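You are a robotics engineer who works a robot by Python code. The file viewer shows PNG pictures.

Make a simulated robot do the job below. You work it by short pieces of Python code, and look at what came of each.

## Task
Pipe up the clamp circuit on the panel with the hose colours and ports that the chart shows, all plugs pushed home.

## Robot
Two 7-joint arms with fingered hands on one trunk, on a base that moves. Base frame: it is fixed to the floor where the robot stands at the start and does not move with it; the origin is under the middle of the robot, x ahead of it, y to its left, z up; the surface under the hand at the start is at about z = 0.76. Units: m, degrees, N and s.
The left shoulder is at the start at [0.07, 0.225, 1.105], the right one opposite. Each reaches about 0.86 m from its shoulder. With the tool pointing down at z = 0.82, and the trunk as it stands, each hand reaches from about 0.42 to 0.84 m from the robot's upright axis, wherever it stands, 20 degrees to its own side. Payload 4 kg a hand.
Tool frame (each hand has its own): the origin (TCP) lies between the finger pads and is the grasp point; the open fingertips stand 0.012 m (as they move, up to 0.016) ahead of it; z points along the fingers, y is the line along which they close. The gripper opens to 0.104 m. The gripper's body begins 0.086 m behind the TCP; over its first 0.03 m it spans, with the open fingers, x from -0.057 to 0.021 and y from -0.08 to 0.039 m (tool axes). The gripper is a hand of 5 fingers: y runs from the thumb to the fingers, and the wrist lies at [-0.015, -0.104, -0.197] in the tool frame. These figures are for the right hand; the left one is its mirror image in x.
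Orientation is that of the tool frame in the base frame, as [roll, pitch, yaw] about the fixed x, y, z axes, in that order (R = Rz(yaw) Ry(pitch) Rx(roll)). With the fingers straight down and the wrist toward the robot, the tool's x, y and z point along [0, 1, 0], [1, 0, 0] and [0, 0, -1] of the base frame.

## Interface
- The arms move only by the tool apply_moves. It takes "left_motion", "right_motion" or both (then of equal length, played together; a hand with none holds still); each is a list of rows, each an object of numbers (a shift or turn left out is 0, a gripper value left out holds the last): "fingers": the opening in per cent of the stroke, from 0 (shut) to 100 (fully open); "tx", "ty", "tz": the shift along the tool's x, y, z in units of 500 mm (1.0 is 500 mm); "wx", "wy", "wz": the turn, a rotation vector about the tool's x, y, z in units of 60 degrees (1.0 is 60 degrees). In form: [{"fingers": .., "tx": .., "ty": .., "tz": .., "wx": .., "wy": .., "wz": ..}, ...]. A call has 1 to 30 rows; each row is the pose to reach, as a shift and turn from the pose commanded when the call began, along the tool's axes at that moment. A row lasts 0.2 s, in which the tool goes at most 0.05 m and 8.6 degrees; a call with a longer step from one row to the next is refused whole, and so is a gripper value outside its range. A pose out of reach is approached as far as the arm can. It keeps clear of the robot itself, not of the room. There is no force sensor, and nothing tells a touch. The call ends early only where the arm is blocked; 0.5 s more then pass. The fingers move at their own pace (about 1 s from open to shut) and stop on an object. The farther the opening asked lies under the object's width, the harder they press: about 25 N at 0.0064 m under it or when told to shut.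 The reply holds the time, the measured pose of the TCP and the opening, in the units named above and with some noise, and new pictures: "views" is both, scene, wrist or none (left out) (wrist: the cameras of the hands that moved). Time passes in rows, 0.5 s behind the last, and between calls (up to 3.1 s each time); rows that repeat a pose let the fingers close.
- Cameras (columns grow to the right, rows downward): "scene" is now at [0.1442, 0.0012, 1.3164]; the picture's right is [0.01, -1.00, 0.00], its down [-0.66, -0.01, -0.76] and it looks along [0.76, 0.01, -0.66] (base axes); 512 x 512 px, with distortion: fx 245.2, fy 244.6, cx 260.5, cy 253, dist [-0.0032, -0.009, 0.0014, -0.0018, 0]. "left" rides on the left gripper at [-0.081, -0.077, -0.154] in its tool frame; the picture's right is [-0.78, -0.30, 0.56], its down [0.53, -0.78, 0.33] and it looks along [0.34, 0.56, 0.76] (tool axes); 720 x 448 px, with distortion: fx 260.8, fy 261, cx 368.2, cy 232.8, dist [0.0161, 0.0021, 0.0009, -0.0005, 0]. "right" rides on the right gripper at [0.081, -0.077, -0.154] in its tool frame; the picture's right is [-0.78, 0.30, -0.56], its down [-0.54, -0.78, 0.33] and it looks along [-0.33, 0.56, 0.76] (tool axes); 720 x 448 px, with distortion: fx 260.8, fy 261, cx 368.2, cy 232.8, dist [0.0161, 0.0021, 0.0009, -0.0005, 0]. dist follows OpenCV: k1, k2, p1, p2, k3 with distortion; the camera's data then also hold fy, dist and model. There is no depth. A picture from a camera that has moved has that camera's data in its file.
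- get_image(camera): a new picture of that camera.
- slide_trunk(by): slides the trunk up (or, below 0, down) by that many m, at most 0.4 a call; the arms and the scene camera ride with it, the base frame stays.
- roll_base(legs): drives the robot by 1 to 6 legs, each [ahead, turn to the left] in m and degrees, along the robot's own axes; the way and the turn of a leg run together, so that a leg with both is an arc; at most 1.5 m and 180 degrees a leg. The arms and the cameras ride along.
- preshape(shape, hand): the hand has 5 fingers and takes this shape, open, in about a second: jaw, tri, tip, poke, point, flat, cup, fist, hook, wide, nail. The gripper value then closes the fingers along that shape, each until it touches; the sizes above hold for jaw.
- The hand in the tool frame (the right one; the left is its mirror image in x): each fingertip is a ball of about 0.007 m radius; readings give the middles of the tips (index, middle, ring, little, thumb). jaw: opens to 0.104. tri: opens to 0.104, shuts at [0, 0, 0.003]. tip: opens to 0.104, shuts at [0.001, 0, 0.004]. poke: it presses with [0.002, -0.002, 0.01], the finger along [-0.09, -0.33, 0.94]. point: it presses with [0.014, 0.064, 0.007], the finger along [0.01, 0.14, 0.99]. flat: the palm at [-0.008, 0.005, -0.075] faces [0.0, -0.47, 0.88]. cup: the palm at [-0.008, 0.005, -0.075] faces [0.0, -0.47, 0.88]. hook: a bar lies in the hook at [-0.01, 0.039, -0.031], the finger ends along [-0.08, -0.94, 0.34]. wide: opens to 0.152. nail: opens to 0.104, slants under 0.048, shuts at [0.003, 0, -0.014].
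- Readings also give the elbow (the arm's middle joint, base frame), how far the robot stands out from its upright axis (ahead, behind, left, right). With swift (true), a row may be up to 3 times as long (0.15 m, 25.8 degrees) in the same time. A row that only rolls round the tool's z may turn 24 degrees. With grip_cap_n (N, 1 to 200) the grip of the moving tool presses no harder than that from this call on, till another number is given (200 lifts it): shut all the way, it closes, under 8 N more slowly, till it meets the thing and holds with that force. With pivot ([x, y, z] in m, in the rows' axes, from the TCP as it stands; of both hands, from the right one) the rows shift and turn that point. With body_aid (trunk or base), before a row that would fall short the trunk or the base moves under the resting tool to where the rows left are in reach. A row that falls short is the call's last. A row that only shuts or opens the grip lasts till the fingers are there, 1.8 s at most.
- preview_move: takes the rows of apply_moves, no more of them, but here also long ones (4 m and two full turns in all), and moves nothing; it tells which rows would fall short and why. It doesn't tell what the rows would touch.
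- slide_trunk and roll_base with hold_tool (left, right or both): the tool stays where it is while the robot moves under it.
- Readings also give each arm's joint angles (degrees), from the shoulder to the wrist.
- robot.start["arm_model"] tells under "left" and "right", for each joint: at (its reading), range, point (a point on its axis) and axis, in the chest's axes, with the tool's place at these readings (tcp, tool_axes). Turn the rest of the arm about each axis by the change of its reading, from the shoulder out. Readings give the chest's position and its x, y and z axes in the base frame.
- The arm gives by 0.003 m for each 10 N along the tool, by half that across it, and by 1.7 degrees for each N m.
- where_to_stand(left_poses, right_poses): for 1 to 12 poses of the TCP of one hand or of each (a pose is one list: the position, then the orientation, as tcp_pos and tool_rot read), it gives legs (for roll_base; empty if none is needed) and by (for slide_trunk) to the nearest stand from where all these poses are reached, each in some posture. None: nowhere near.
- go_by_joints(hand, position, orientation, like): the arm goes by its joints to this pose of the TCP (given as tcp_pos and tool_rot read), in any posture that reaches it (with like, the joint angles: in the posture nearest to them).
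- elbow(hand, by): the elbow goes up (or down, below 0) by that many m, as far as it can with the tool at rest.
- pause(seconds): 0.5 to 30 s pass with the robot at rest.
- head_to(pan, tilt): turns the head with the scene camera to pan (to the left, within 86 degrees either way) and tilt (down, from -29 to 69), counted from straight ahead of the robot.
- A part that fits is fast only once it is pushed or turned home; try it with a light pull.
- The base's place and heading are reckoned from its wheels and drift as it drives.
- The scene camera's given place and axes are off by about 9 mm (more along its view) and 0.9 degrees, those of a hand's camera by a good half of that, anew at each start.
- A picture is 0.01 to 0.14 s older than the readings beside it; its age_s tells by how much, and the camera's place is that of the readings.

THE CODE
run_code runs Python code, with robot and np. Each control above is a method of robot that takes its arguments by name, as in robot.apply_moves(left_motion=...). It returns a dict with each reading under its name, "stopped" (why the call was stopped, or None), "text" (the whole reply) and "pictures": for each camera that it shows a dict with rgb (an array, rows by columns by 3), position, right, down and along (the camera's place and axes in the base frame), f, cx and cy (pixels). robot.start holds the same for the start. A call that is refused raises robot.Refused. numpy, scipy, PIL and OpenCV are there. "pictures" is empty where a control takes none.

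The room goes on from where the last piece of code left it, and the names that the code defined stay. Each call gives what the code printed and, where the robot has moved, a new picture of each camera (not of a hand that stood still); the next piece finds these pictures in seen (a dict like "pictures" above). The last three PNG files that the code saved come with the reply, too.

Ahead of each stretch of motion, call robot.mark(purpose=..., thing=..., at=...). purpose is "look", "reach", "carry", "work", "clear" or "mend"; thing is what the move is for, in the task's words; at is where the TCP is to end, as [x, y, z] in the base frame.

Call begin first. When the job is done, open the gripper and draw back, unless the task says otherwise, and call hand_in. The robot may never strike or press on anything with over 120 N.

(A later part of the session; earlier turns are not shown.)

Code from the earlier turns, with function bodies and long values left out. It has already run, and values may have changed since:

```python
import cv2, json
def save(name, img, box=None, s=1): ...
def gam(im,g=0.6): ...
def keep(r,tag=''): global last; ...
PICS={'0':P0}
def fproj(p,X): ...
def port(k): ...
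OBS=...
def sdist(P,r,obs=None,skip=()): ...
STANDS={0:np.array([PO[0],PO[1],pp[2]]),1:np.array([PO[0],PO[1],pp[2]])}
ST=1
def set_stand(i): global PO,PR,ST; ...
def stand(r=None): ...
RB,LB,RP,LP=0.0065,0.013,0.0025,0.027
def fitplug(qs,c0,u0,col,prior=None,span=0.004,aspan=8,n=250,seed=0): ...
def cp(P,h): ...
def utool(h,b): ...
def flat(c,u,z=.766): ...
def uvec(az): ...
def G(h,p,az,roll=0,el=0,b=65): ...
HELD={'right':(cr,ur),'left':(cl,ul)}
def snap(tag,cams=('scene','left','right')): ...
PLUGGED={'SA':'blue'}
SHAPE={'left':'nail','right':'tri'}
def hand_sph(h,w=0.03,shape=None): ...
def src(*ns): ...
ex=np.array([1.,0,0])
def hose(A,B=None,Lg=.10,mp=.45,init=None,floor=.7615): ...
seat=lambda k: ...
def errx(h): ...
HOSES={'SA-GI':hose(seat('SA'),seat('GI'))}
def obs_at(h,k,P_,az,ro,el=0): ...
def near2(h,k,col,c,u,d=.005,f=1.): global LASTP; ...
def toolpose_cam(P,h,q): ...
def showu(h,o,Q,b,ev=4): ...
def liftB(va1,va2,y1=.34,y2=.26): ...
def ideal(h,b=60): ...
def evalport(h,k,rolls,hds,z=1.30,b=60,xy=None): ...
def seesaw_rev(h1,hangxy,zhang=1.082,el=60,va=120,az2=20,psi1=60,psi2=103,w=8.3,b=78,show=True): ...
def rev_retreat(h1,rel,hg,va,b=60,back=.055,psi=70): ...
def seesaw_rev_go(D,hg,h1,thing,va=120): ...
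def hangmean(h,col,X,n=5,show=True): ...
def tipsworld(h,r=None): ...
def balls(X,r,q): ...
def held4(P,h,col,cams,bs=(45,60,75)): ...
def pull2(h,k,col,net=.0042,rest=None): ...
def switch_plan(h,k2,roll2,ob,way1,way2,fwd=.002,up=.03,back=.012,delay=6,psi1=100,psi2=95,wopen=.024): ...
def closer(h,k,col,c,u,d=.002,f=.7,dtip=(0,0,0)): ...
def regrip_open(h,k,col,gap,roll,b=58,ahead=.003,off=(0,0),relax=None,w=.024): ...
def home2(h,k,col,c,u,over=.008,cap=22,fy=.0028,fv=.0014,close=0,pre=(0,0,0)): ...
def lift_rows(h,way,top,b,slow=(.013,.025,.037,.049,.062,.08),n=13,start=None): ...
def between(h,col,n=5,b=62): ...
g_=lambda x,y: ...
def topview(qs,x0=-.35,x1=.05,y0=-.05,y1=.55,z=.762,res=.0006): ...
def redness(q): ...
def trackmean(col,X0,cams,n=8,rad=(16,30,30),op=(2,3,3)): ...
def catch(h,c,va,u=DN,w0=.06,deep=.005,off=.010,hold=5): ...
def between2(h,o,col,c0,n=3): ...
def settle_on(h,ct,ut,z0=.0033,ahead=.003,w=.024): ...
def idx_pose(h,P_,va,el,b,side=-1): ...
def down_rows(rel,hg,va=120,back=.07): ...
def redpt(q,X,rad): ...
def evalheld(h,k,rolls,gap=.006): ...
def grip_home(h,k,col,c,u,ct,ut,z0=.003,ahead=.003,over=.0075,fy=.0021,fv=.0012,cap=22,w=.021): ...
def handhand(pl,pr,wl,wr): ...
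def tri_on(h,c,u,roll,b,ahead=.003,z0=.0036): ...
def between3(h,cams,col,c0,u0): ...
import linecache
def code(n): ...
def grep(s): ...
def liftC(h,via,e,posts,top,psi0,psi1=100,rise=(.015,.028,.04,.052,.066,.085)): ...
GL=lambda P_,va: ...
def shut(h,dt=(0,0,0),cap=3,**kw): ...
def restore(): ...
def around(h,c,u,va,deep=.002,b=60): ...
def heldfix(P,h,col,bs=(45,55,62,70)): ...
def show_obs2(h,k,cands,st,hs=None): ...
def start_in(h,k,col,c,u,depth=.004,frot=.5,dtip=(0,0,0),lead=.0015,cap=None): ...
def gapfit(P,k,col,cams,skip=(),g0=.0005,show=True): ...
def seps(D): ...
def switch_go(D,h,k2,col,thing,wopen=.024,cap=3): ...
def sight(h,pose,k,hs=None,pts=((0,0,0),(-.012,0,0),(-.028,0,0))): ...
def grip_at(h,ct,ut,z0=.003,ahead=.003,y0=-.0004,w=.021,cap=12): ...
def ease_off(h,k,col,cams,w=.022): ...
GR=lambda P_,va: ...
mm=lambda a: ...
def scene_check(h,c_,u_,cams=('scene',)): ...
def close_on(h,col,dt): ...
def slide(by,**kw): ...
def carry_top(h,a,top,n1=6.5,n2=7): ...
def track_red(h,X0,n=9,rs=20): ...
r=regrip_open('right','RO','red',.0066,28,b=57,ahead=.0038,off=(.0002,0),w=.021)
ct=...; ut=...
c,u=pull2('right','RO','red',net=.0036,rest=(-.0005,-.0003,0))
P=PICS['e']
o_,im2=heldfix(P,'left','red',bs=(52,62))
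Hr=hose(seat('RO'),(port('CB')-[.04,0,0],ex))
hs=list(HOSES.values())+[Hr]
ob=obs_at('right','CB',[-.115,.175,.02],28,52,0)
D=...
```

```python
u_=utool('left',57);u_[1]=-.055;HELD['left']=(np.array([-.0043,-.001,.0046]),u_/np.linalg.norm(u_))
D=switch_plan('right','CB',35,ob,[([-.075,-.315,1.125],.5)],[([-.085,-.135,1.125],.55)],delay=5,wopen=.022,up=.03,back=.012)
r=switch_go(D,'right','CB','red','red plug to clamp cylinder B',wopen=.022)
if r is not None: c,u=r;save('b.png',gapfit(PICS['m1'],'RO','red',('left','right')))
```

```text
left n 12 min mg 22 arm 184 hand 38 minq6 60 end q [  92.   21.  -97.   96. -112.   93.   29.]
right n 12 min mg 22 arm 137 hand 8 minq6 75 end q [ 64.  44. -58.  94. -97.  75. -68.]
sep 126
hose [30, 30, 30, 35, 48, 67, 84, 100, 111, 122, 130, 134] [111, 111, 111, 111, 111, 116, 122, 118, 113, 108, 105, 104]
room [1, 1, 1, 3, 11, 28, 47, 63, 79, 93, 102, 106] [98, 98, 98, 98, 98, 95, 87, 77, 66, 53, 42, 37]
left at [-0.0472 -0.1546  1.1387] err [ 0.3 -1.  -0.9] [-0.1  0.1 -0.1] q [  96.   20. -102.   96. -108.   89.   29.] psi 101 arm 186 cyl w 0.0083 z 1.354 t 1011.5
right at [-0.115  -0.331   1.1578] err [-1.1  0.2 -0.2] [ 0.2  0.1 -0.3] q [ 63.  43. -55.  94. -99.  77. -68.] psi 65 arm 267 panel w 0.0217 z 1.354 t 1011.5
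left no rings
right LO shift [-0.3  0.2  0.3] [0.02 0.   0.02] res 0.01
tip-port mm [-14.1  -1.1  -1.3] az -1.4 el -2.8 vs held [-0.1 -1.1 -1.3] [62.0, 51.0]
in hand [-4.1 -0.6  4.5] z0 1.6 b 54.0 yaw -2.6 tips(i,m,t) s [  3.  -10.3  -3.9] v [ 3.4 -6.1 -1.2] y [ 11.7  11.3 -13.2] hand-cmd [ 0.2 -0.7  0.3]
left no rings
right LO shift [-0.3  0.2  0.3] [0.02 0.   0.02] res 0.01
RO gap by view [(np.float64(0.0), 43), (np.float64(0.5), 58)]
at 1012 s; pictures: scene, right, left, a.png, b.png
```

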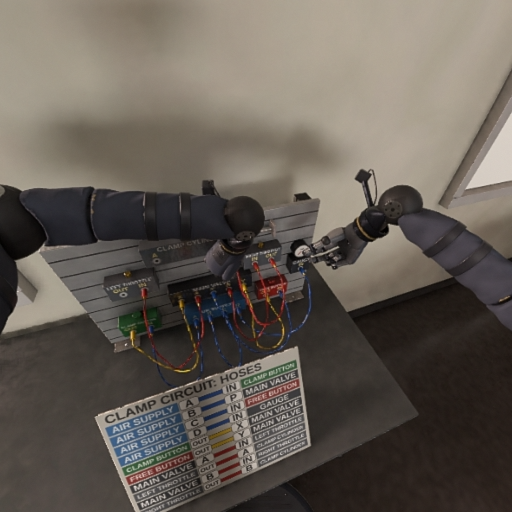

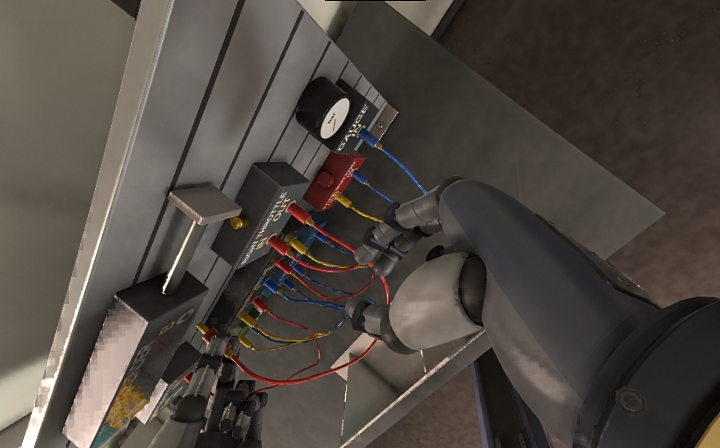

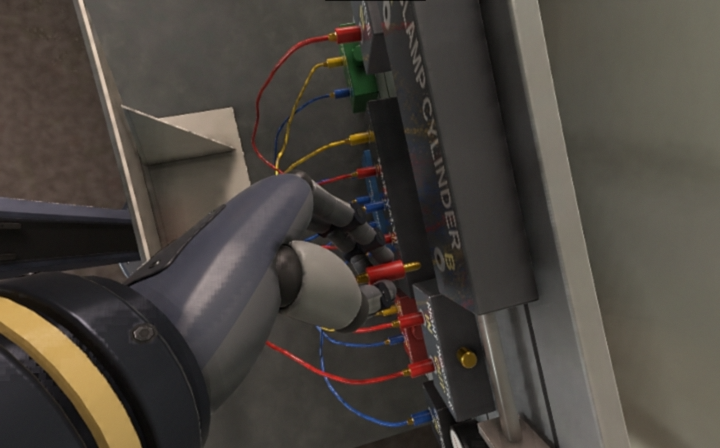

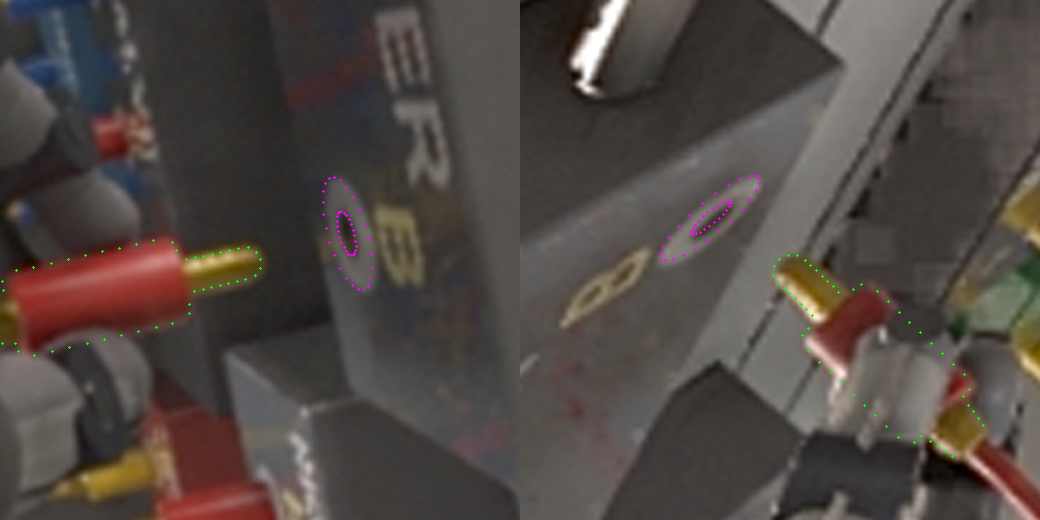

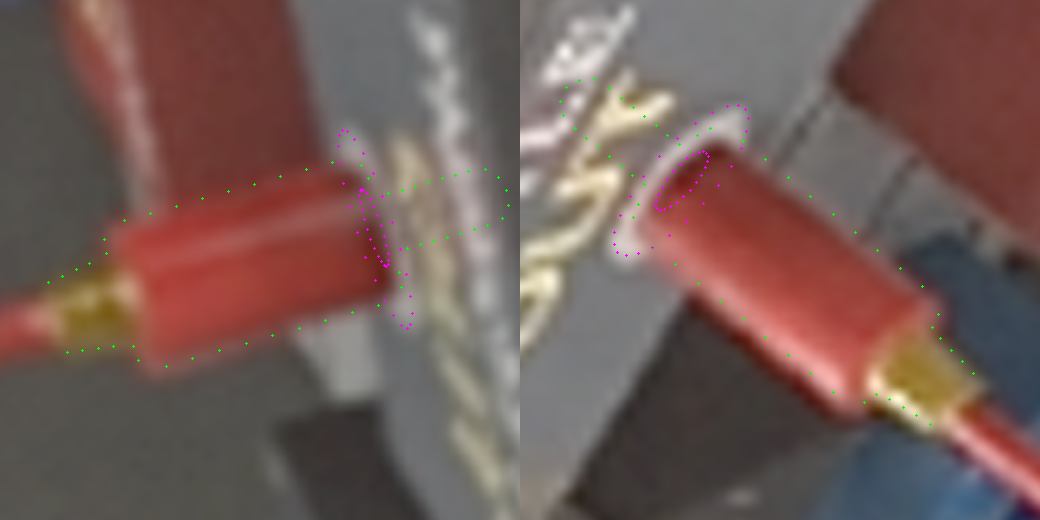

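```python
r=near2('left','CB','red',c,u,f=.8)
if r: c,u=r;print(((c+LP*u-port('CB'))*1e3).round(1),u.round(3))
```

```text
left no rings
left at [-0.0381 -0.1541  1.1386] err [-0.7 -0.9 -0.3] [ 0.1  0.  -0. ] q [  96.   20. -103.   96. -110.   90.   31.] psi 102 arm 183 cyl w 0.0083 z 1.354 t 1012.4
track [0.5 0.4 0.2] ncc 0.95
track [0.  0.  0.1] ncc 0.98
ball-port mm [-7.9  0.4  0.1] az 0.1 el -0.8 [63.0, 43.0]
[-5.3  0.3  0. ] [ 1.    -0.001 -0.012]
at 1012 s; pictures: scene, left, a.png
```

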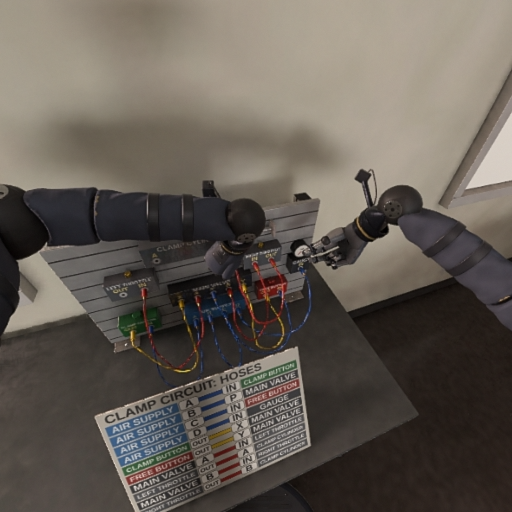

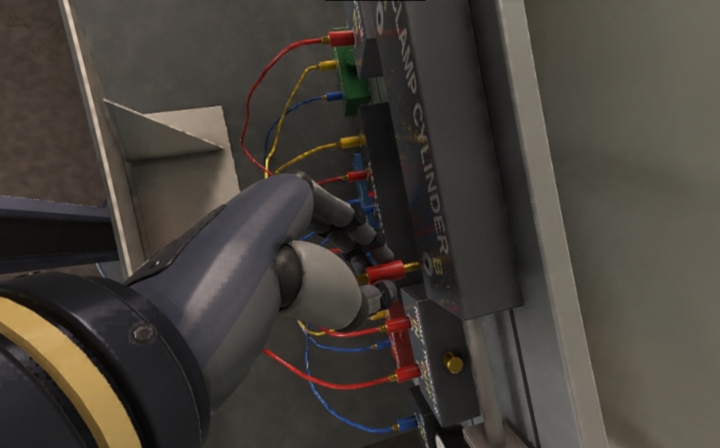

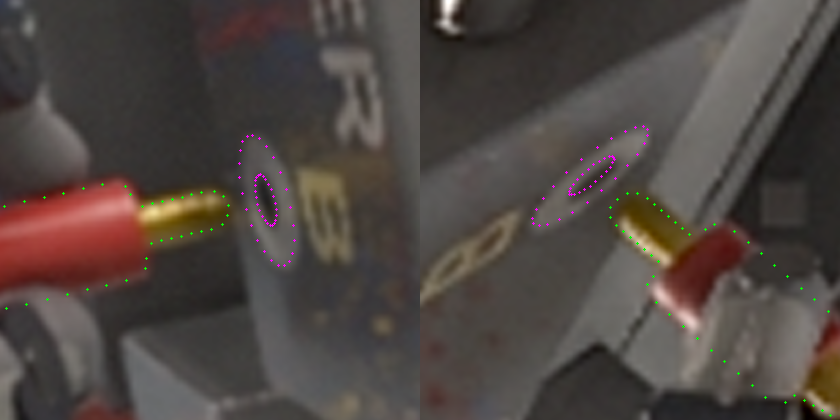

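```python
c,u=start_in('left','CB','red',c,u,depth=.0108,cap=7);print(last['left_fingertips'])
```

```text
left at [-0.0278 -0.1547  1.1385] err [-1.3 -0.8  1.3] [ 0.   0.4 -0. ] q [  96.   20. -103.   94. -110.   89.   29.] psi 102 arm 178 cyl w 0.0083 z 1.354 t 1013.9
left at [-0.022  -0.1557  1.1391] err [-2.3 -1.   1.1] [ 0.   0.4 -0.2] q [  96.   19. -103.   93. -110.   89.   28.] psi 102 arm 175 cyl w 0.0075 z 1.355 t 1014.7
track [-0.3  0.7 -0.1] ncc 0.83
track [-0.3 -0.  -0. ] ncc 0.92
CB gap 6.6 az 3.1 el -3.7 centre off [-1.   1.7] [35.0, 27.0]
track [-0.3  0.7 -0.1] ncc 0.83
track [-0.3  0.  -0.1] ncc 0.92
track [-0.3  0.7 -0.1] ncc 0.83
track [-0.3 -0.  -0. ] ncc 0.92
in hand [-2.8 -0.3  3.5] z0 1.5 b 53.3 yaw 2.0 tips(i,m,t) s [ 5.5 -9.2 -2.9] v [ 3.4 -7.4 -1.5] y [ 11.4   9.3 -11.1] hand-cmd [-1.8 -0.5  1.3]
[[-0.0089, 0.0111, 0.0038], [0.0093, 0.009, 0.0038], [0.0248, -0.0042, -0.0646], [0.037, -0.0044, -0.0702], [0.0001, -0.0114, 0.0032]]
at 1015 s; pictures: scene, left, a.png
```

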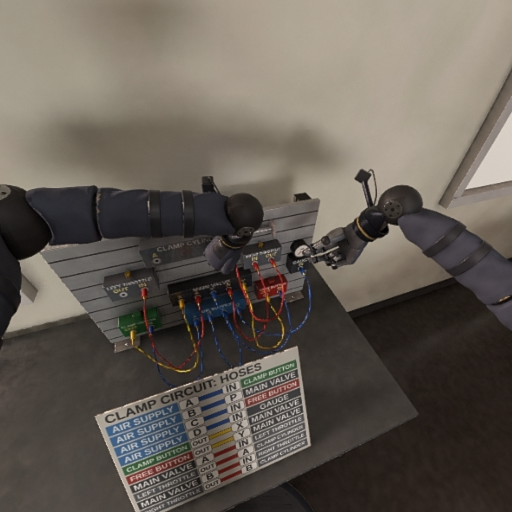

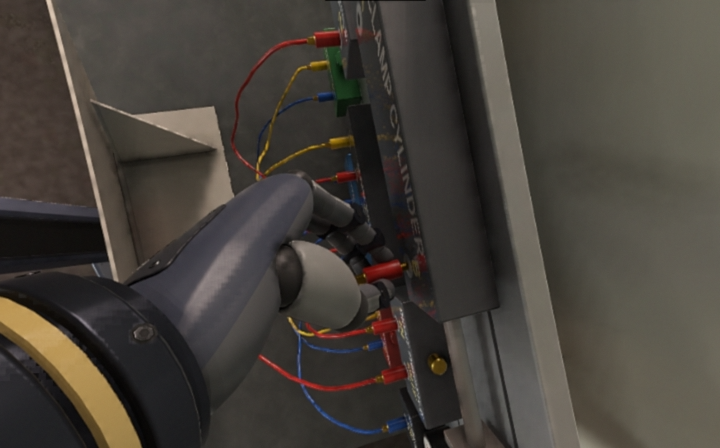

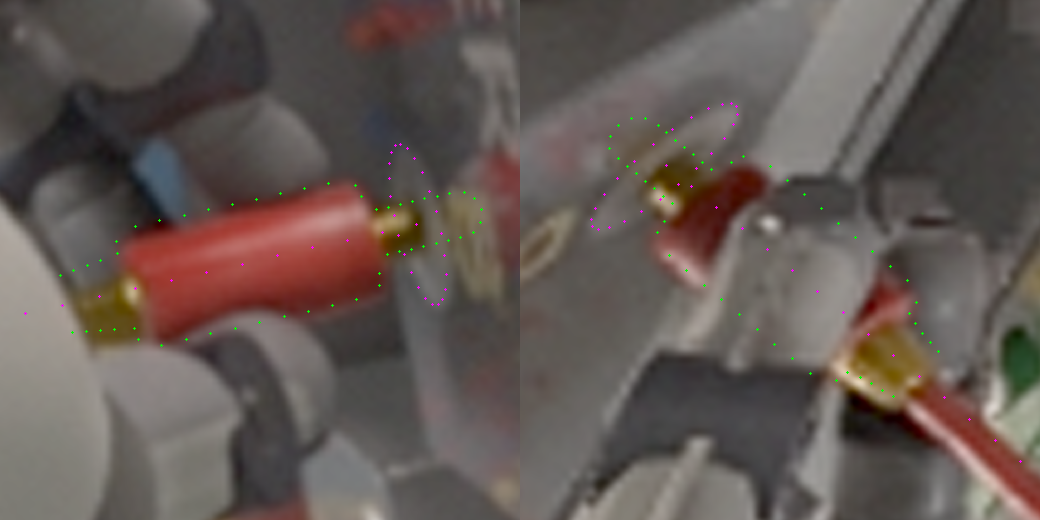

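```python
r=regrip_open('left','CB','red',.0066,35,b=57,ahead=.0038,off=(.0005,-.0003),w=.021)
if r: c,u,ct,ut=r
```

```text
left at [-0.0254 -0.1538  1.14  ] err [ 0.1 -0.4  0.5] [ 0.1  0.  -0.1] q [  97.   21. -103.   94. -110.   87.   25.] psi 102 arm 176 cyl w 0.0216 z 1.356 t 1016.3
track [-0.1  0.3 -0.2] ncc 0.87
track [-0.1  0.1 -0.2] ncc 0.95
CB gap 7.0 az 1.2 el -0.7 centre off [-0.3  0.6] [48.0, 29.0]
track [-0.1  0.3 -0.2] ncc 0.87
track [-0.1  0.1 -0.2] ncc 0.96
in hand [-2.9 -0.3  5.6] z0 3.7 b 57.1 yaw 1.4 tips(i,m,t) s [  3.9 -10.6  -4.2] v [ 4.3 -5.7  0.1] y [ 18.4  18.1 -17.4] hand-cmd [-0.1 -0.5  0.8]
at 1016 s; pictures: scene, left, a.png
```

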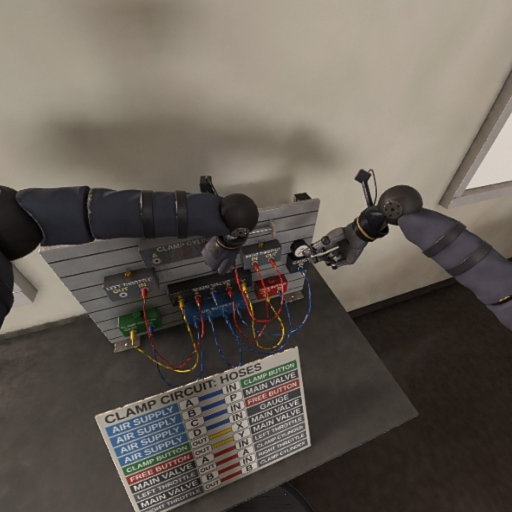

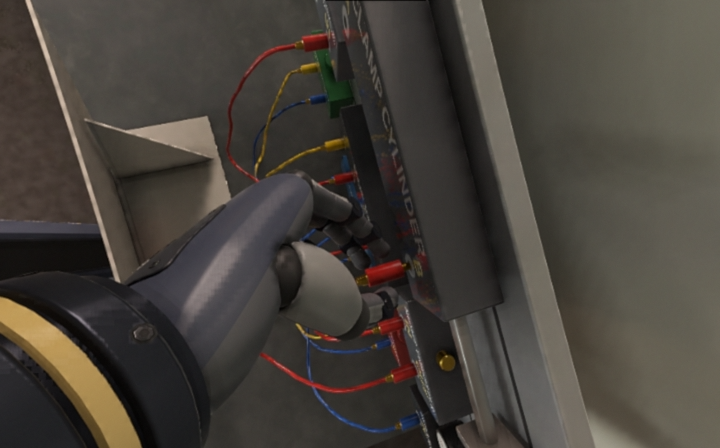

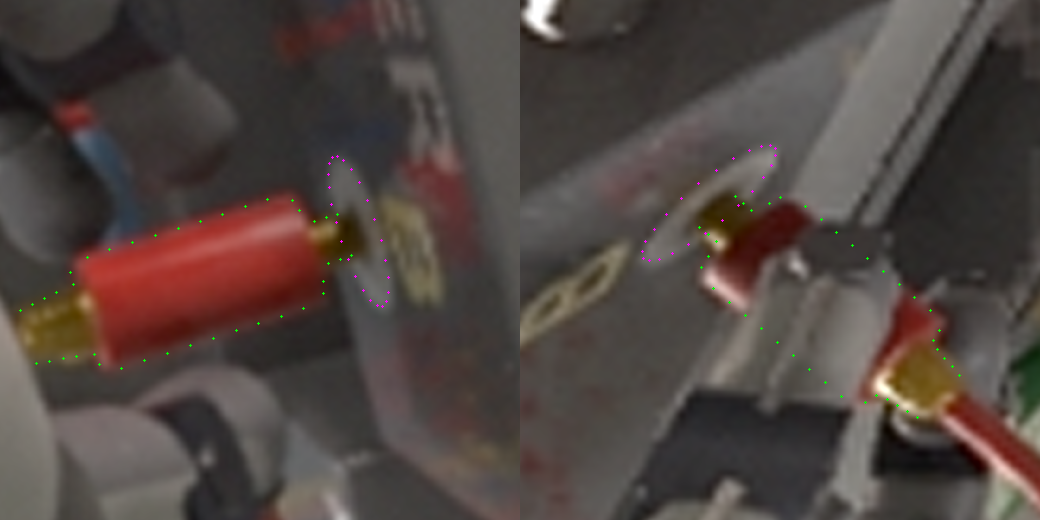

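```python
c,u=grip_home('left','CB','red',c,u,ct,ut,ahead=.004,z0=.003,over=.008,fy=.0018,fv=.001);print(last['left_fingertips'])
```

```text
left at [-0.0255 -0.1541  1.1395] err [-0.1  0.2  0.6] [0.1 0.1 0. ] q [  97.   21. -103.   94. -110.   87.   25.] psi 102 arm 176 cyl w 0.0067 z 1.356 t 1017.9
gaps [22.3 22. ]
left at [-0.0105 -0.1558  1.1391] err [-7.   2.5  0.7] [ 0.2  0.4 -0.1] q [  96.   21. -103.   92. -110.   87.   23.] psi 102 arm 170 cyl w 0.0048 z 1.355 t 1019.2
track [-0.5 -0.1  0.2] ncc 0.75
track [ 0.5 -0.6 -0.5] ncc 0.87
CB gap 0.5 az -0.2 el -0.3 centre off [-0.1  0.1] [24.0, 23.0]
track [-0.5 -0.1  0.3] ncc 0.75
track [ 0.5 -0.6 -0.5] ncc 0.87
track [-0.5 -0.1  0.3] ncc 0.75
track [ 0.5 -0.6 -0.5] ncc 0.87
in hand [-1.5 -0.2  5. ] z0 4.0 b 56.9 yaw -0.0 tips(i,m,t) s [ 5.6 -8.8 -4.2] v [ 3.2 -4.8  1.4] y [  9.6   9.1 -12.5] hand-cmd [-6.9  1.8  1.5]
[[-0.0079, 0.0094, 0.0054], [0.0085, 0.0089, 0.0042], [0.0245, -0.0046, -0.0647], [0.0373, -0.0055, -0.0695], [0.0013, -0.0127, 0.0015]]
at 1019 s; pictures: scene, left, a.png
```

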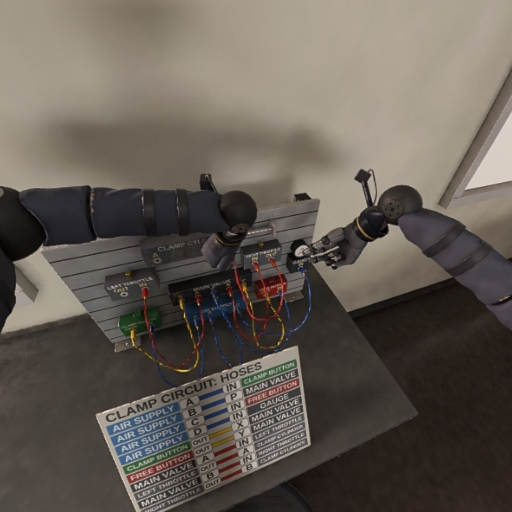

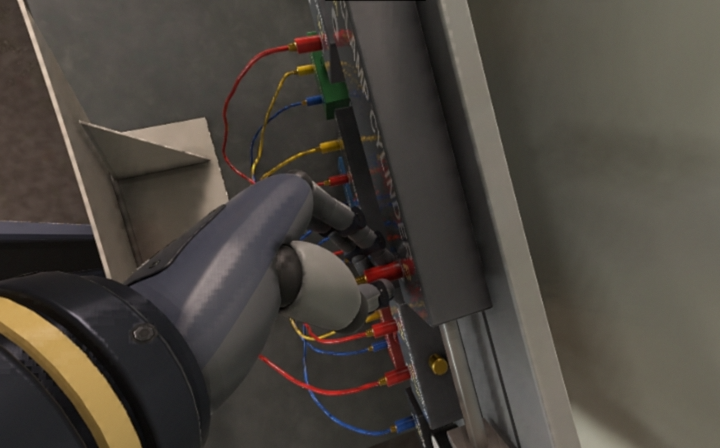

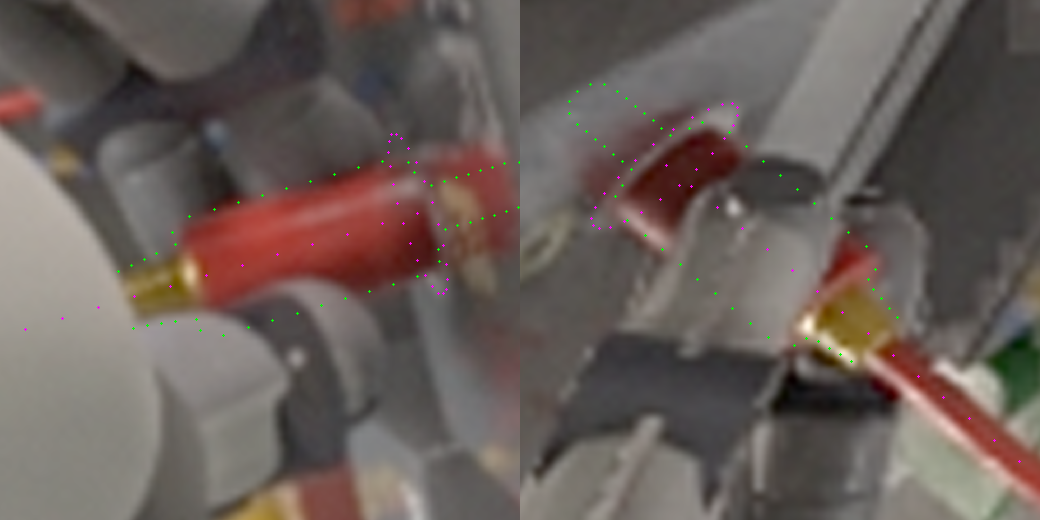

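```python
c,u=pull2('left','CB','red',net=.0038,rest=(0,0,.0004));print(errx('left'))
PLUGGED['CB']='red';HOSES['R3']=hose(seat('RO'),seat('CB'))
ks=sorted([k for k in linecache.cache if k.startswith('code')],key=lambda s:int(s[4:]))
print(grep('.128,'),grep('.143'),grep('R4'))
for k,v in OBS.items(): print(k,(v[0]-v[1]).round(3).tolist(),(v[0]+v[1]).round(3).tolist(),'' if np.allclose(v[2],np.eye(3)) else 'rot')
print(hand_sph('left',.025).round(3).tolist());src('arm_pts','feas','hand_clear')
```

```text
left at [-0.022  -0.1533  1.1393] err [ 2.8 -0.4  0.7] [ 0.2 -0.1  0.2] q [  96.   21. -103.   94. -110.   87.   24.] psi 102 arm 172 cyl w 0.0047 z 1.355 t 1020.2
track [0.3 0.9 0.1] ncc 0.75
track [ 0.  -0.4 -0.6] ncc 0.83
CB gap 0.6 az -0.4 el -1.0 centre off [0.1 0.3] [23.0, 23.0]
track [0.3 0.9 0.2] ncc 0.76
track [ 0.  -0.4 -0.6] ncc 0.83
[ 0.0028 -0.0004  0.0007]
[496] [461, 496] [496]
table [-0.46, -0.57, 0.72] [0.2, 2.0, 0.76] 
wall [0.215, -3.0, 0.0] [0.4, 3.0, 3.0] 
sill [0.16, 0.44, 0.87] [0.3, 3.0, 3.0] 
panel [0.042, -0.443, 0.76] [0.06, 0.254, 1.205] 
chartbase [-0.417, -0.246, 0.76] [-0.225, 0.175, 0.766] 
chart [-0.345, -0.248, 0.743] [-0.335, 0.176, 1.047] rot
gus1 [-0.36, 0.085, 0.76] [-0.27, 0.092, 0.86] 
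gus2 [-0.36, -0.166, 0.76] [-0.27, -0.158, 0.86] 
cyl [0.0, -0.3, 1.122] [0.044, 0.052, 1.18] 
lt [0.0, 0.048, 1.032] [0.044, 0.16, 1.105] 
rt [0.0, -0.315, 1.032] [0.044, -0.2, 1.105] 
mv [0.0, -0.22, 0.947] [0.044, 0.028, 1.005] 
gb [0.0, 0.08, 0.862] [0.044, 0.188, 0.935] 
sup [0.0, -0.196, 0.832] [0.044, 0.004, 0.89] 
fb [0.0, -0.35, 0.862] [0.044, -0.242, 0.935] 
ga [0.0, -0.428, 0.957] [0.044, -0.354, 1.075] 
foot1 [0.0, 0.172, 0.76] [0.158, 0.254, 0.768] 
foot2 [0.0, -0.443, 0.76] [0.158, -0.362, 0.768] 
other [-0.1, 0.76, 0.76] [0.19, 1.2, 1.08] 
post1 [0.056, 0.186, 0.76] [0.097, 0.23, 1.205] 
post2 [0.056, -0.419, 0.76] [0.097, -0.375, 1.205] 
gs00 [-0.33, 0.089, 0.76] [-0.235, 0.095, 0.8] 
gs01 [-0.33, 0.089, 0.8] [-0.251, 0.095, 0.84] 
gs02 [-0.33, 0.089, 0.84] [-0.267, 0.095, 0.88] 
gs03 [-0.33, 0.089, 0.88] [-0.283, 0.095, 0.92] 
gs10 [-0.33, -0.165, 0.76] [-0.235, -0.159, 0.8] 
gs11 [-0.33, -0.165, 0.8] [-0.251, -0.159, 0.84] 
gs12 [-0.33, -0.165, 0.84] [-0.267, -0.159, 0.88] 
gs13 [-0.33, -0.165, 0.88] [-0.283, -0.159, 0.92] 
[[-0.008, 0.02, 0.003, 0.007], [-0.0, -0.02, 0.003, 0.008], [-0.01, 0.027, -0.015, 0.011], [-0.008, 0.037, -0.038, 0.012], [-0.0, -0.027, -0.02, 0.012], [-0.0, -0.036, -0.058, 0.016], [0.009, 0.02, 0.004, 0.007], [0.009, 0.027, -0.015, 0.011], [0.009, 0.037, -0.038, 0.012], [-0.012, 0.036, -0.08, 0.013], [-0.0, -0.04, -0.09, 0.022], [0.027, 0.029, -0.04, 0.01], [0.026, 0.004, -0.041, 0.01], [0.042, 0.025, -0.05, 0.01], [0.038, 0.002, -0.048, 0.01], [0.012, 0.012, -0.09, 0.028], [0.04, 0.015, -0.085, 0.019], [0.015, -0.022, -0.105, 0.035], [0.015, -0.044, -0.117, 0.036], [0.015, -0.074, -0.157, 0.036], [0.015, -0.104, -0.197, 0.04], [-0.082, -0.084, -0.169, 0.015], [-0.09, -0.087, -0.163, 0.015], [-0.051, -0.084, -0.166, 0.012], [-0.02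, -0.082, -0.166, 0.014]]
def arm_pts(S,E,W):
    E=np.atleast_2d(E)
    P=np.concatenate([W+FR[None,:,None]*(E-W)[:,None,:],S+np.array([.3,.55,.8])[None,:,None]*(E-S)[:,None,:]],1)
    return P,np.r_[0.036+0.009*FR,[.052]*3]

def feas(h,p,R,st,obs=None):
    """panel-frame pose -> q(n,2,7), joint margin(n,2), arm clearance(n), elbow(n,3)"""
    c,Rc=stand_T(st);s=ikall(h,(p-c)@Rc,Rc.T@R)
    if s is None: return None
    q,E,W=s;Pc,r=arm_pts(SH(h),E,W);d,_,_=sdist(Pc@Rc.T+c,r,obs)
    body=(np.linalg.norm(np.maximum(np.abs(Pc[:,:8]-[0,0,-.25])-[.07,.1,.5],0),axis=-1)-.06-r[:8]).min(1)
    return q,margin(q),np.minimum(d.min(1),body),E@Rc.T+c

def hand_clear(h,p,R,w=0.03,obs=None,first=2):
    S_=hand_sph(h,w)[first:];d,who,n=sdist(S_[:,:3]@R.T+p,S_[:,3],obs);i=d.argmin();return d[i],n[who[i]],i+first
at 1020 s; pictures: scene, right, a.png
```

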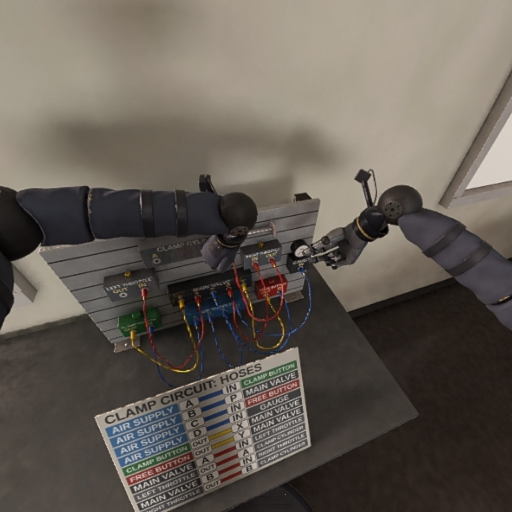

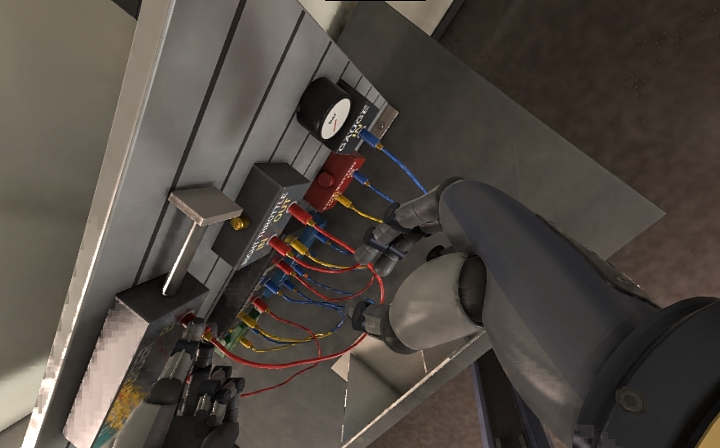

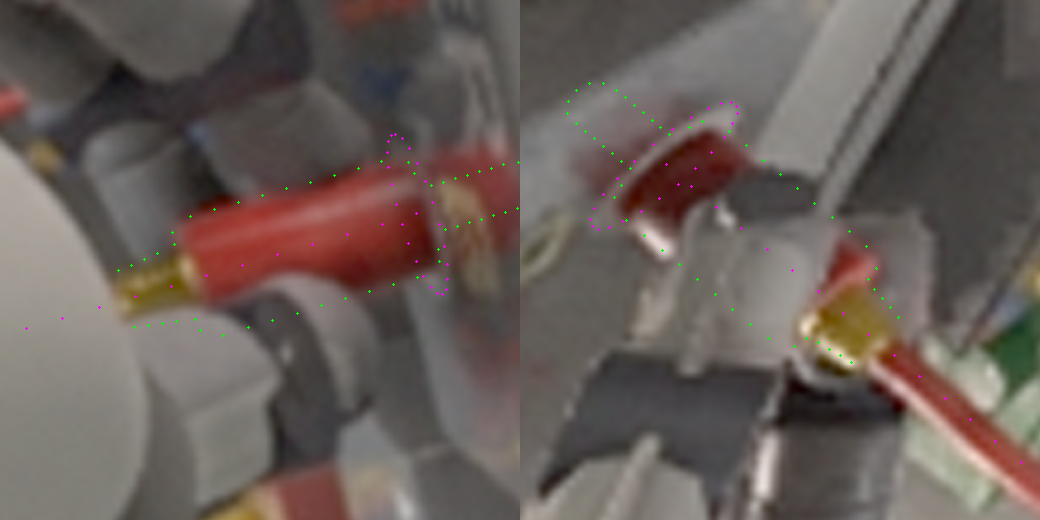

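```python
def visible(q,X):
    o=q['position'];d=X-o
    if d@q['along']<.05: return False
    uv=fproj(q,X)[0];H,W=q['rgb'].shape[:2]
    if not(0<uv[0]<W and 0<uv[1]<H): return False
    ts=np.linspace(.02,.98,200);dd,_,_=sdist(o+ts[:,None]*d,0.,{k:OBS[k] for k in('panel','post1','post2')});return dd.min()>0.0005
out=[]
for key,P_ in PICS.items():
    for cam in('scene','left','right'):
        if cam not in P_: continue
        try: q=cp(P_,cam)
        except Exception as e: continue
        v=[visible(q,np.array([.128,y,.766])) for y in(.143,0,-.15,-.30)]
        if any(v): out.append((key,cam,v,q['position'].round(2)))
for o in out: print(o)
```

```text
('4', 'right', [np.True_, np.True_, np.True_, np.True_], array([ 0.07, -0.1 ,  1.49]))
('5', 'right', [np.True_, np.True_, np.True_, np.True_], array([ 0.07, -0.1 ,  1.49]))
('6', 'right', [np.True_, np.True_, np.True_, np.True_], array([ 0.07, -0.1 ,  1.49]))
('6b', 'right', [np.True_, np.True_, np.True_, np.True_], array([ 0.07, -0.1 ,  1.49]))
('7', 'right', [np.True_, np.True_, np.True_, np.True_], array([ 0.07, -0.1 ,  1.49]))
('10', 'right', [np.True_, np.True_, np.True_, np.True_], array([ 0.07, -0.1 ,  1.49]))
('11', 'right', [np.True_, np.True_, np.True_, np.True_], array([ 0.07, -0.1 ,  1.49]))
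('14', 'right', [np.True_, np.True_, np.True_, np.True_], array([ 0.07, -0.1 ,  1.49]))
('16', 'right', [np.True_, np.True_, np.True_, np.True_], array([ 0.07, -0.1 ,  1.49]))
at 1020 s; pictures: none, as the robot has not moved
```

```python
ST_now=ST;set_stand(0);q=cp(PICS['4'],'right');save('a.png',cv2.resize(gam(q['rgb'],.6),None,fx=2,fy=2,interpolation=cv2.INTER_CUBIC));save('b.png',topview([q],x0=-.05,x1=.26,y0=-.6,y1=.4,res=.0007)[0]);print(q['position'],STANDS[0]);set_stand(ST_now)
```

```text
[ 0.0694 -0.1069  1.4904] [ 0.6981 -0.0572 -0.2543]
at 1020 s; pictures: a.png, b.png
```

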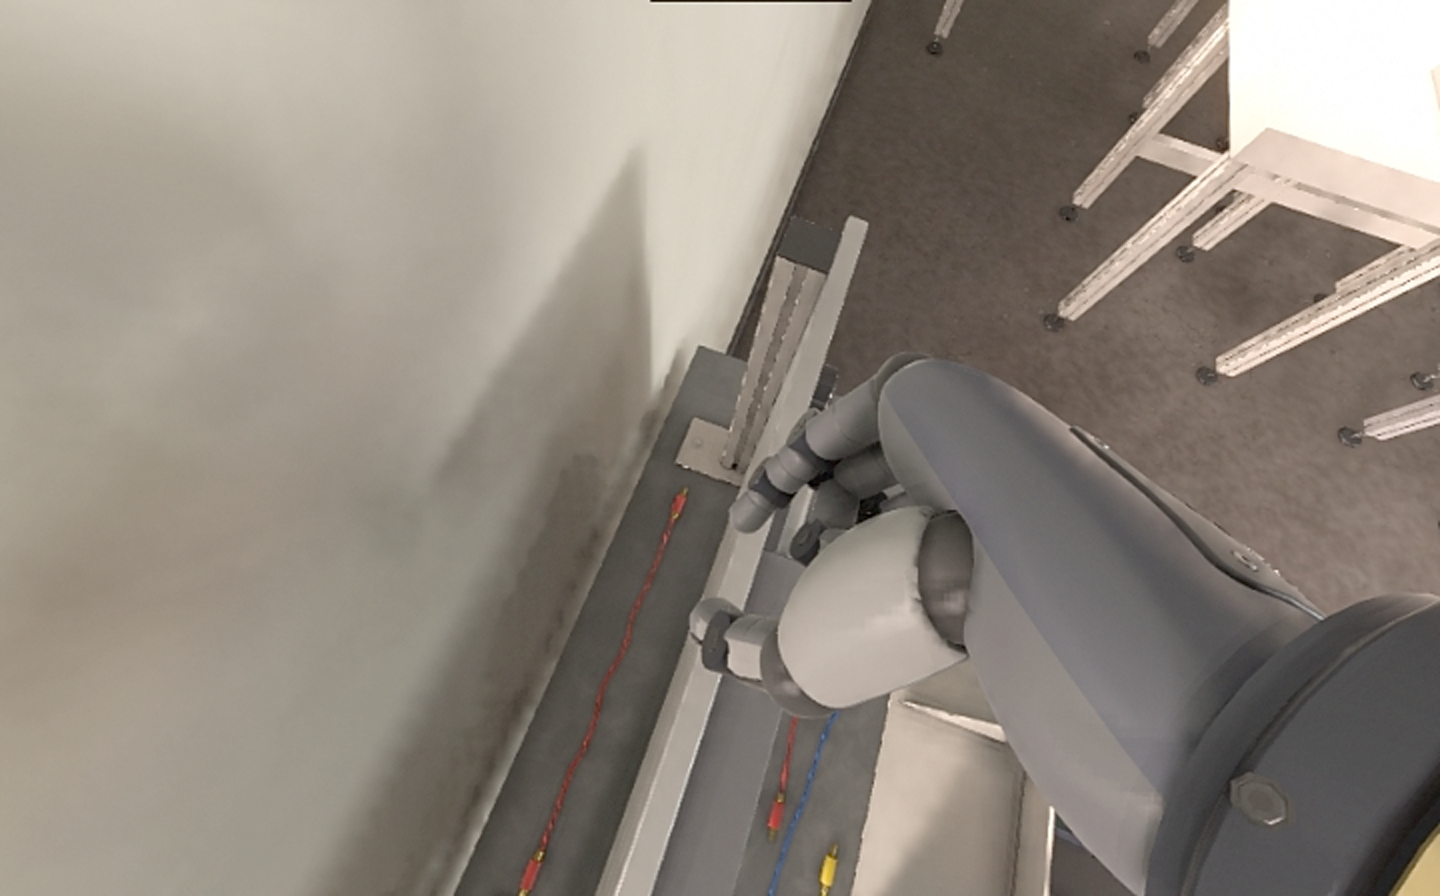

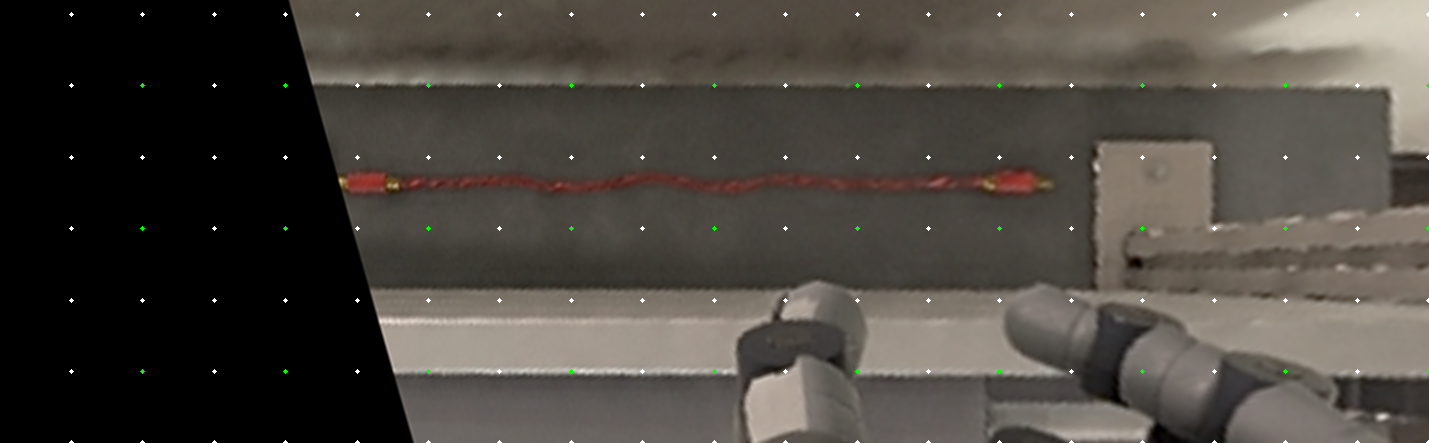

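```python
set_stand(0);q=cp(PICS['4'],'right')
for g0,a0 in(([.131,.143],90),([.131,-.31],-90)):
    c_,u_,s=fitplug([q],[*g0,.766],uvec(a0),'red',prior=flat,span=.008,aspan=10,n=300);print(c_.round(4),np.degrees(np.arctan2(u_[1],u_[0])).round(1),s)
set_stand(ST_now)
S0=dict(SHAPE);SHAPE.update(left='nail',right='nail')
print(hand_sph('left',.023).round(3).tolist())
OB=dict((k,OBS[k]) for k in('wall','sill','panel','post1','post2','foot1','foot2'));TB={'table':OBS['table']}
def scan(h,cc_,azs,bs,rolls):
    out=[];S_=hand_sph(h,.023)
    for az_ in azs:
        for b_ in bs:
            for ro in rolls:
                p,R=G(h,[*cc_,.7654],az_,ro,0,b_);Pw=S_[:,:3]@R.T+p;d,who,nm=sdist(Pw,S_[:,3],OB);dt=(Pw[2:,2]-S_[2:,3]-.7595).min();i=d.argmin()
                out.append((min(d[i],dt+.005),az_,b_,ro,d[i],nm[who[i]],i,dt,Pw[20]))
    return out
for h,cc_,azs in(('left',[.131,.143],range(200,300,10)),('right',[.131,-.312],range(60,161,10))):
    o=scan(h,cc_,azs,range(55,101,5),range(-20,41,5));print(h)
    for az_ in azs:
        for lim in(10,20,40):
            bst=max([x for x in o if x[1]==az_ and abs(x[3])<=lim],key=lambda x:x[0]);print('  az',az_,'b',bst[2],'roll',bst[3],'%.0f'%(bst[4]*1e3),bst[5],bst[6],'tab %.0f'%(bst[7]*1e3),bst[8].round(2),end=' |')
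        print()
SHAPE.update(S0)
```

```text
[0.1316 0.1419 0.766 ] 90.7 [np.float64(76.0)]
[ 0.1317 -0.3084  0.766 ] -90.4 [np.float64(66.0)]
[[-0.002, 0.018, -0.015, 0.007], [-0.002, -0.018, -0.015, 0.008], [-0.004, 0.034, -0.024, 0.011], [-0.008, 0.041, -0.045, 0.012], [-0.002, -0.04, -0.026, 0.012], [-0.0, -0.045, -0.06, 0.016], [0.009, -0.004, -0.048, 0.007], [0.009, 0.009, -0.035, 0.01], [0.01, 0.032, -0.036, 0.011], [-0.012, 0.036, -0.08, 0.013], [-0.0, -0.04, -0.09, 0.022], [0.027, 0.029, -0.04, 0.01], [0.026, 0.004, -0.041, 0.01], [0.042, 0.025, -0.05, 0.01], [0.038, 0.002, -0.048, 0.01], [0.012, 0.012, -0.09, 0.028], [0.04, 0.015, -0.085, 0.019], [0.015, -0.022, -0.105, 0.035], [0.015, -0.044, -0.117, 0.036], [0.015, -0.074, -0.157, 0.036], [0.015, -0.104, -0.197, 0.04], [-0.082, -0.084, -0.169, 0.015], [-0.09, -0.087, -0.163, 0.015], [-0.051, -0.084, -0.166, 0.012], [-0.02, -0.082, -0.166, 0.014]]
left
  az 200 b 75 roll 10 -10 post1 22 tab -2 [0.17 0.23 0.95] |  az 200 b 75 roll 15 -2 panel 22 tab -5 [0.17 0.22 0.96] |  az 200 b 75 roll 15 -2 panel 22 tab -5 [0.17 0.22 0.96] |
  az 210 b 70 roll 10 -7 post1 21 tab -2 [0.16 0.25 0.95] |  az 210 b 75 roll 20 -3 wall 16 tab -8 [0.17 0.21 0.96] |  az 210 b 75 roll 20 -3 wall 16 tab -8 [0.17 0.21 0.96] |
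  az 220 b 55 roll 10 -7 post1 22 tab -5 [0.17 0.28 0.92] |  az 220 b 70 roll 15 -2 wall 16 tab -5 [0.15 0.24 0.95] |  az 220 b 70 roll 15 -2 wall 16 tab -5 [0.15 0.24 0.95] |
  az 230 b 65 roll 10 -8 post1 23 tab -2 [0.13 0.26 0.94] |  az 230 b 70 roll 15 2 post1 20 tab -5 [0.14 0.24 0.95] |  az 230 b 70 roll 15 2 post1 20 tab -5 [0.14 0.24 0.95] |
  az 240 b 60 roll 10 -9 post1 23 tab -2 [0.12 0.27 0.93] |  az 240 b 70 roll 20 -3 post1 20 tab -8 [0.13 0.23 0.96] |  az 240 b 70 roll 20 -3 post1 20 tab -8 [0.13 0.23 0.96] |
  az 250 b 55 roll 10 -15 post1 23 tab -5 [0.1  0.28 0.92] |  az 250 b 60 roll 20 -6 foot1 12 tab -8 [0.12 0.26 0.94] |  az 250 b 75 roll 25 -5 post1 20 tab -11 [0.13 0.21 0.97] |
  az 260 b 55 roll 10 -25 post1 23 tab -5 [0.07 0.27 0.92] |  az 260 b 95 roll 20 -5 post1 20 tab -8 [0.1  0.15 0.97] |  az 260 b 95 roll 20 -5 post1 20 tab -8 [0.1  0.15 0.97] |
  az 270 b 95 roll -10 -27 panel 19 tab -2 [-0.    0.14  0.93] |  az 270 b 95 roll 20 -4 panel 20 tab -8 [0.1  0.14 0.97] |  az 270 b 95 roll 20 -4 panel 20 tab -8 [0.1  0.14 0.97] |
  az 280 b 95 roll -10 -27 panel 19 tab -2 [-0.    0.12  0.93] |  az 280 b 100 roll 20 -2 panel 20 tab -8 [0.1  0.12 0.97] |  az 280 b 100 roll 20 -2 panel 20 tab -8 [0.1  0.12 0.97] |
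  az 290 b 90 roll -10 -29 panel 18 tab -2 [-0.    0.11  0.93] |  az 290 b 95 roll 20 -3 panel 20 tab -8 [0.1  0.13 0.97] |  az 290 b 95 roll 20 -3 panel 20 tab -8 [0.1  0.13 0.97] |
right
  az 60 b 100 roll 10 -23 panel 20 tab -2 [ 0.08 -0.26  0.96] |  az 60 b 95 roll 20 -0 panel 20 tab -8 [ 0.1  -0.3   0.97] |  az 60 b 95 roll 20 -0 panel 20 tab -8 [ 0.1  -0.3   0.97] |
  az 70 b 90 roll -10 -29 panel 18 tab -2 [-0.   -0.28  0.93] |  az 70 b 95 roll 20 -3 panel 20 tab -8 [ 0.1  -0.3   0.97] |  az 70 b 95 roll 20 -3 panel 20 tab -8 [ 0.1  -0.3   0.97] |
  az 80 b 95 roll -10 -27 panel 19 tab -2 [-0.   -0.29  0.93] |  az 80 b 100 roll 20 -2 panel 20 tab -8 [ 0.1  -0.29  0.97] |  az 80 b 100 roll 20 -2 panel 20 tab -8 [ 0.1  -0.29  0.97] |
  az 90 b 95 roll -10 -27 panel 19 tab -2 [-0.   -0.31  0.93] |  az 90 b 95 roll 20 -4 panel 20 tab -8 [ 0.1  -0.31  0.97] |  az 90 b 95 roll 20 -4 panel 20 tab -8 [ 0.1  -0.31  0.97] |
  az 100 b 100 roll -10 -27 panel 19 tab -2 [-0.   -0.32  0.93] |  az 100 b 90 roll 20 -1 panel 20 tab -8 [ 0.1  -0.34  0.97] |  az 100 b 90 roll 20 -1 panel 20 tab -8 [ 0.1  -0.34  0.97] |
  az 110 b 55 roll 10 -20 post2 19 tab -5 [ 0.1  -0.45  0.92] |  az 110 b 90 roll 20 -5 post2 20 tab -8 [ 0.1  -0.34  0.97] |  az 110 b 90 roll 20 -5 post2 20 tab -8 [ 0.1  -0.34  0.97] |
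  az 120 b 55 roll 10 -4 foot2 14 tab -5 [ 0.12 -0.45  0.92] |  az 120 b 70 roll 20 -3 post2 20 tab -8 [ 0.13 -0.4   0.96] |  az 120 b 70 roll 20 -3 post2 20 tab -8 [ 0.13 -0.4   0.96] |
  az 130 b 60 roll 10 1 post2 23 tab -2 [ 0.14 -0.44  0.93] |  az 130 b 60 roll 10 1 post2 23 tab -2 [ 0.14 -0.44  0.93] |  az 130 b 60 roll 10 1 post2 23 tab -2 [ 0.14 -0.44  0.93] |
  az 140 b 65 roll 10 -2 wall 16 tab -2 [ 0.15 -0.43  0.94] |  az 140 b 65 roll 10 -2 wall 16 tab -2 [ 0.15 -0.43  0.94] |  az 140 b 65 roll 10 -2 wall 16 tab -2 [ 0.15 -0.43  0.94] |
  az 150 b 70 roll 10 -2 wall 16 tab -2 [ 0.16 -0.42  0.95] |  az 150 b 70 roll 10 -2 wall 16 tab -2 [ 0.16 -0.42  0.95] |  az 150 b 70 roll 10 -2 wall 16 tab -2 [ 0.16 -0.42  0.95] |
  az 160 b 70 roll 10 -5 wall 20 tab -2 [ 0.18 -0.41  0.95] |  az 160 b 75 roll 15 -2 panel 22 tab -5 [ 0.17 -0.39  0.96] |  az 160 b 75 roll 15 -2 panel 22 tab -5 [ 0.17 -0.39  0.96] |
at 1020 s; pictures: none, as the robot has not moved
```

```python
import types, time
fn=[k for k,v in globals().items() if isinstance(v,types.FunctionType)]
import linecache
P=snap('w1');save('a.png',cv2.resize(gam(P['scene']['rgb'],.7),None,fx=2,fy=2,interpolation=cv2.INTER_CUBIC))
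ST_now=ST;set_stand(0);q=cp(PICS['4'],'right');save('b.png',cv2.resize(gam(q['rgb'],.6),None,fx=2,fy=2,interpolation=cv2.INTER_CUBIC));save('c.png',topview([q],x0=-.05,x1=.26,y0=-.6,y1=.4,res=.0007)[0]);print(q['position'],STANDS[0]);set_stand(ST_now)
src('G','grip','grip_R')
```

```text
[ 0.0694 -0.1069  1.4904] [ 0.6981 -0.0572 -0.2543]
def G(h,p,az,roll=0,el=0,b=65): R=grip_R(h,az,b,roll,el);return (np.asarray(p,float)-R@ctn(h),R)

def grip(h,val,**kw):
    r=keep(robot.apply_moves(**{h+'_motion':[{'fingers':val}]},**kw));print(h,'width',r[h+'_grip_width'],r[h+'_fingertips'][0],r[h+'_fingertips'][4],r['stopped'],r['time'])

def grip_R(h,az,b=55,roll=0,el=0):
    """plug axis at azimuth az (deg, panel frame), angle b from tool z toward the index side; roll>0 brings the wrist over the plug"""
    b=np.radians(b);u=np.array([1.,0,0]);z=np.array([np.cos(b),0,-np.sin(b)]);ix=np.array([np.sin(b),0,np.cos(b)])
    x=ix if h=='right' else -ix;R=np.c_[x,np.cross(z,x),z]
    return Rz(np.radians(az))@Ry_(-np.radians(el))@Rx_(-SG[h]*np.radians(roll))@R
at 1020 s; pictures: a.png, b.png, c.png
```

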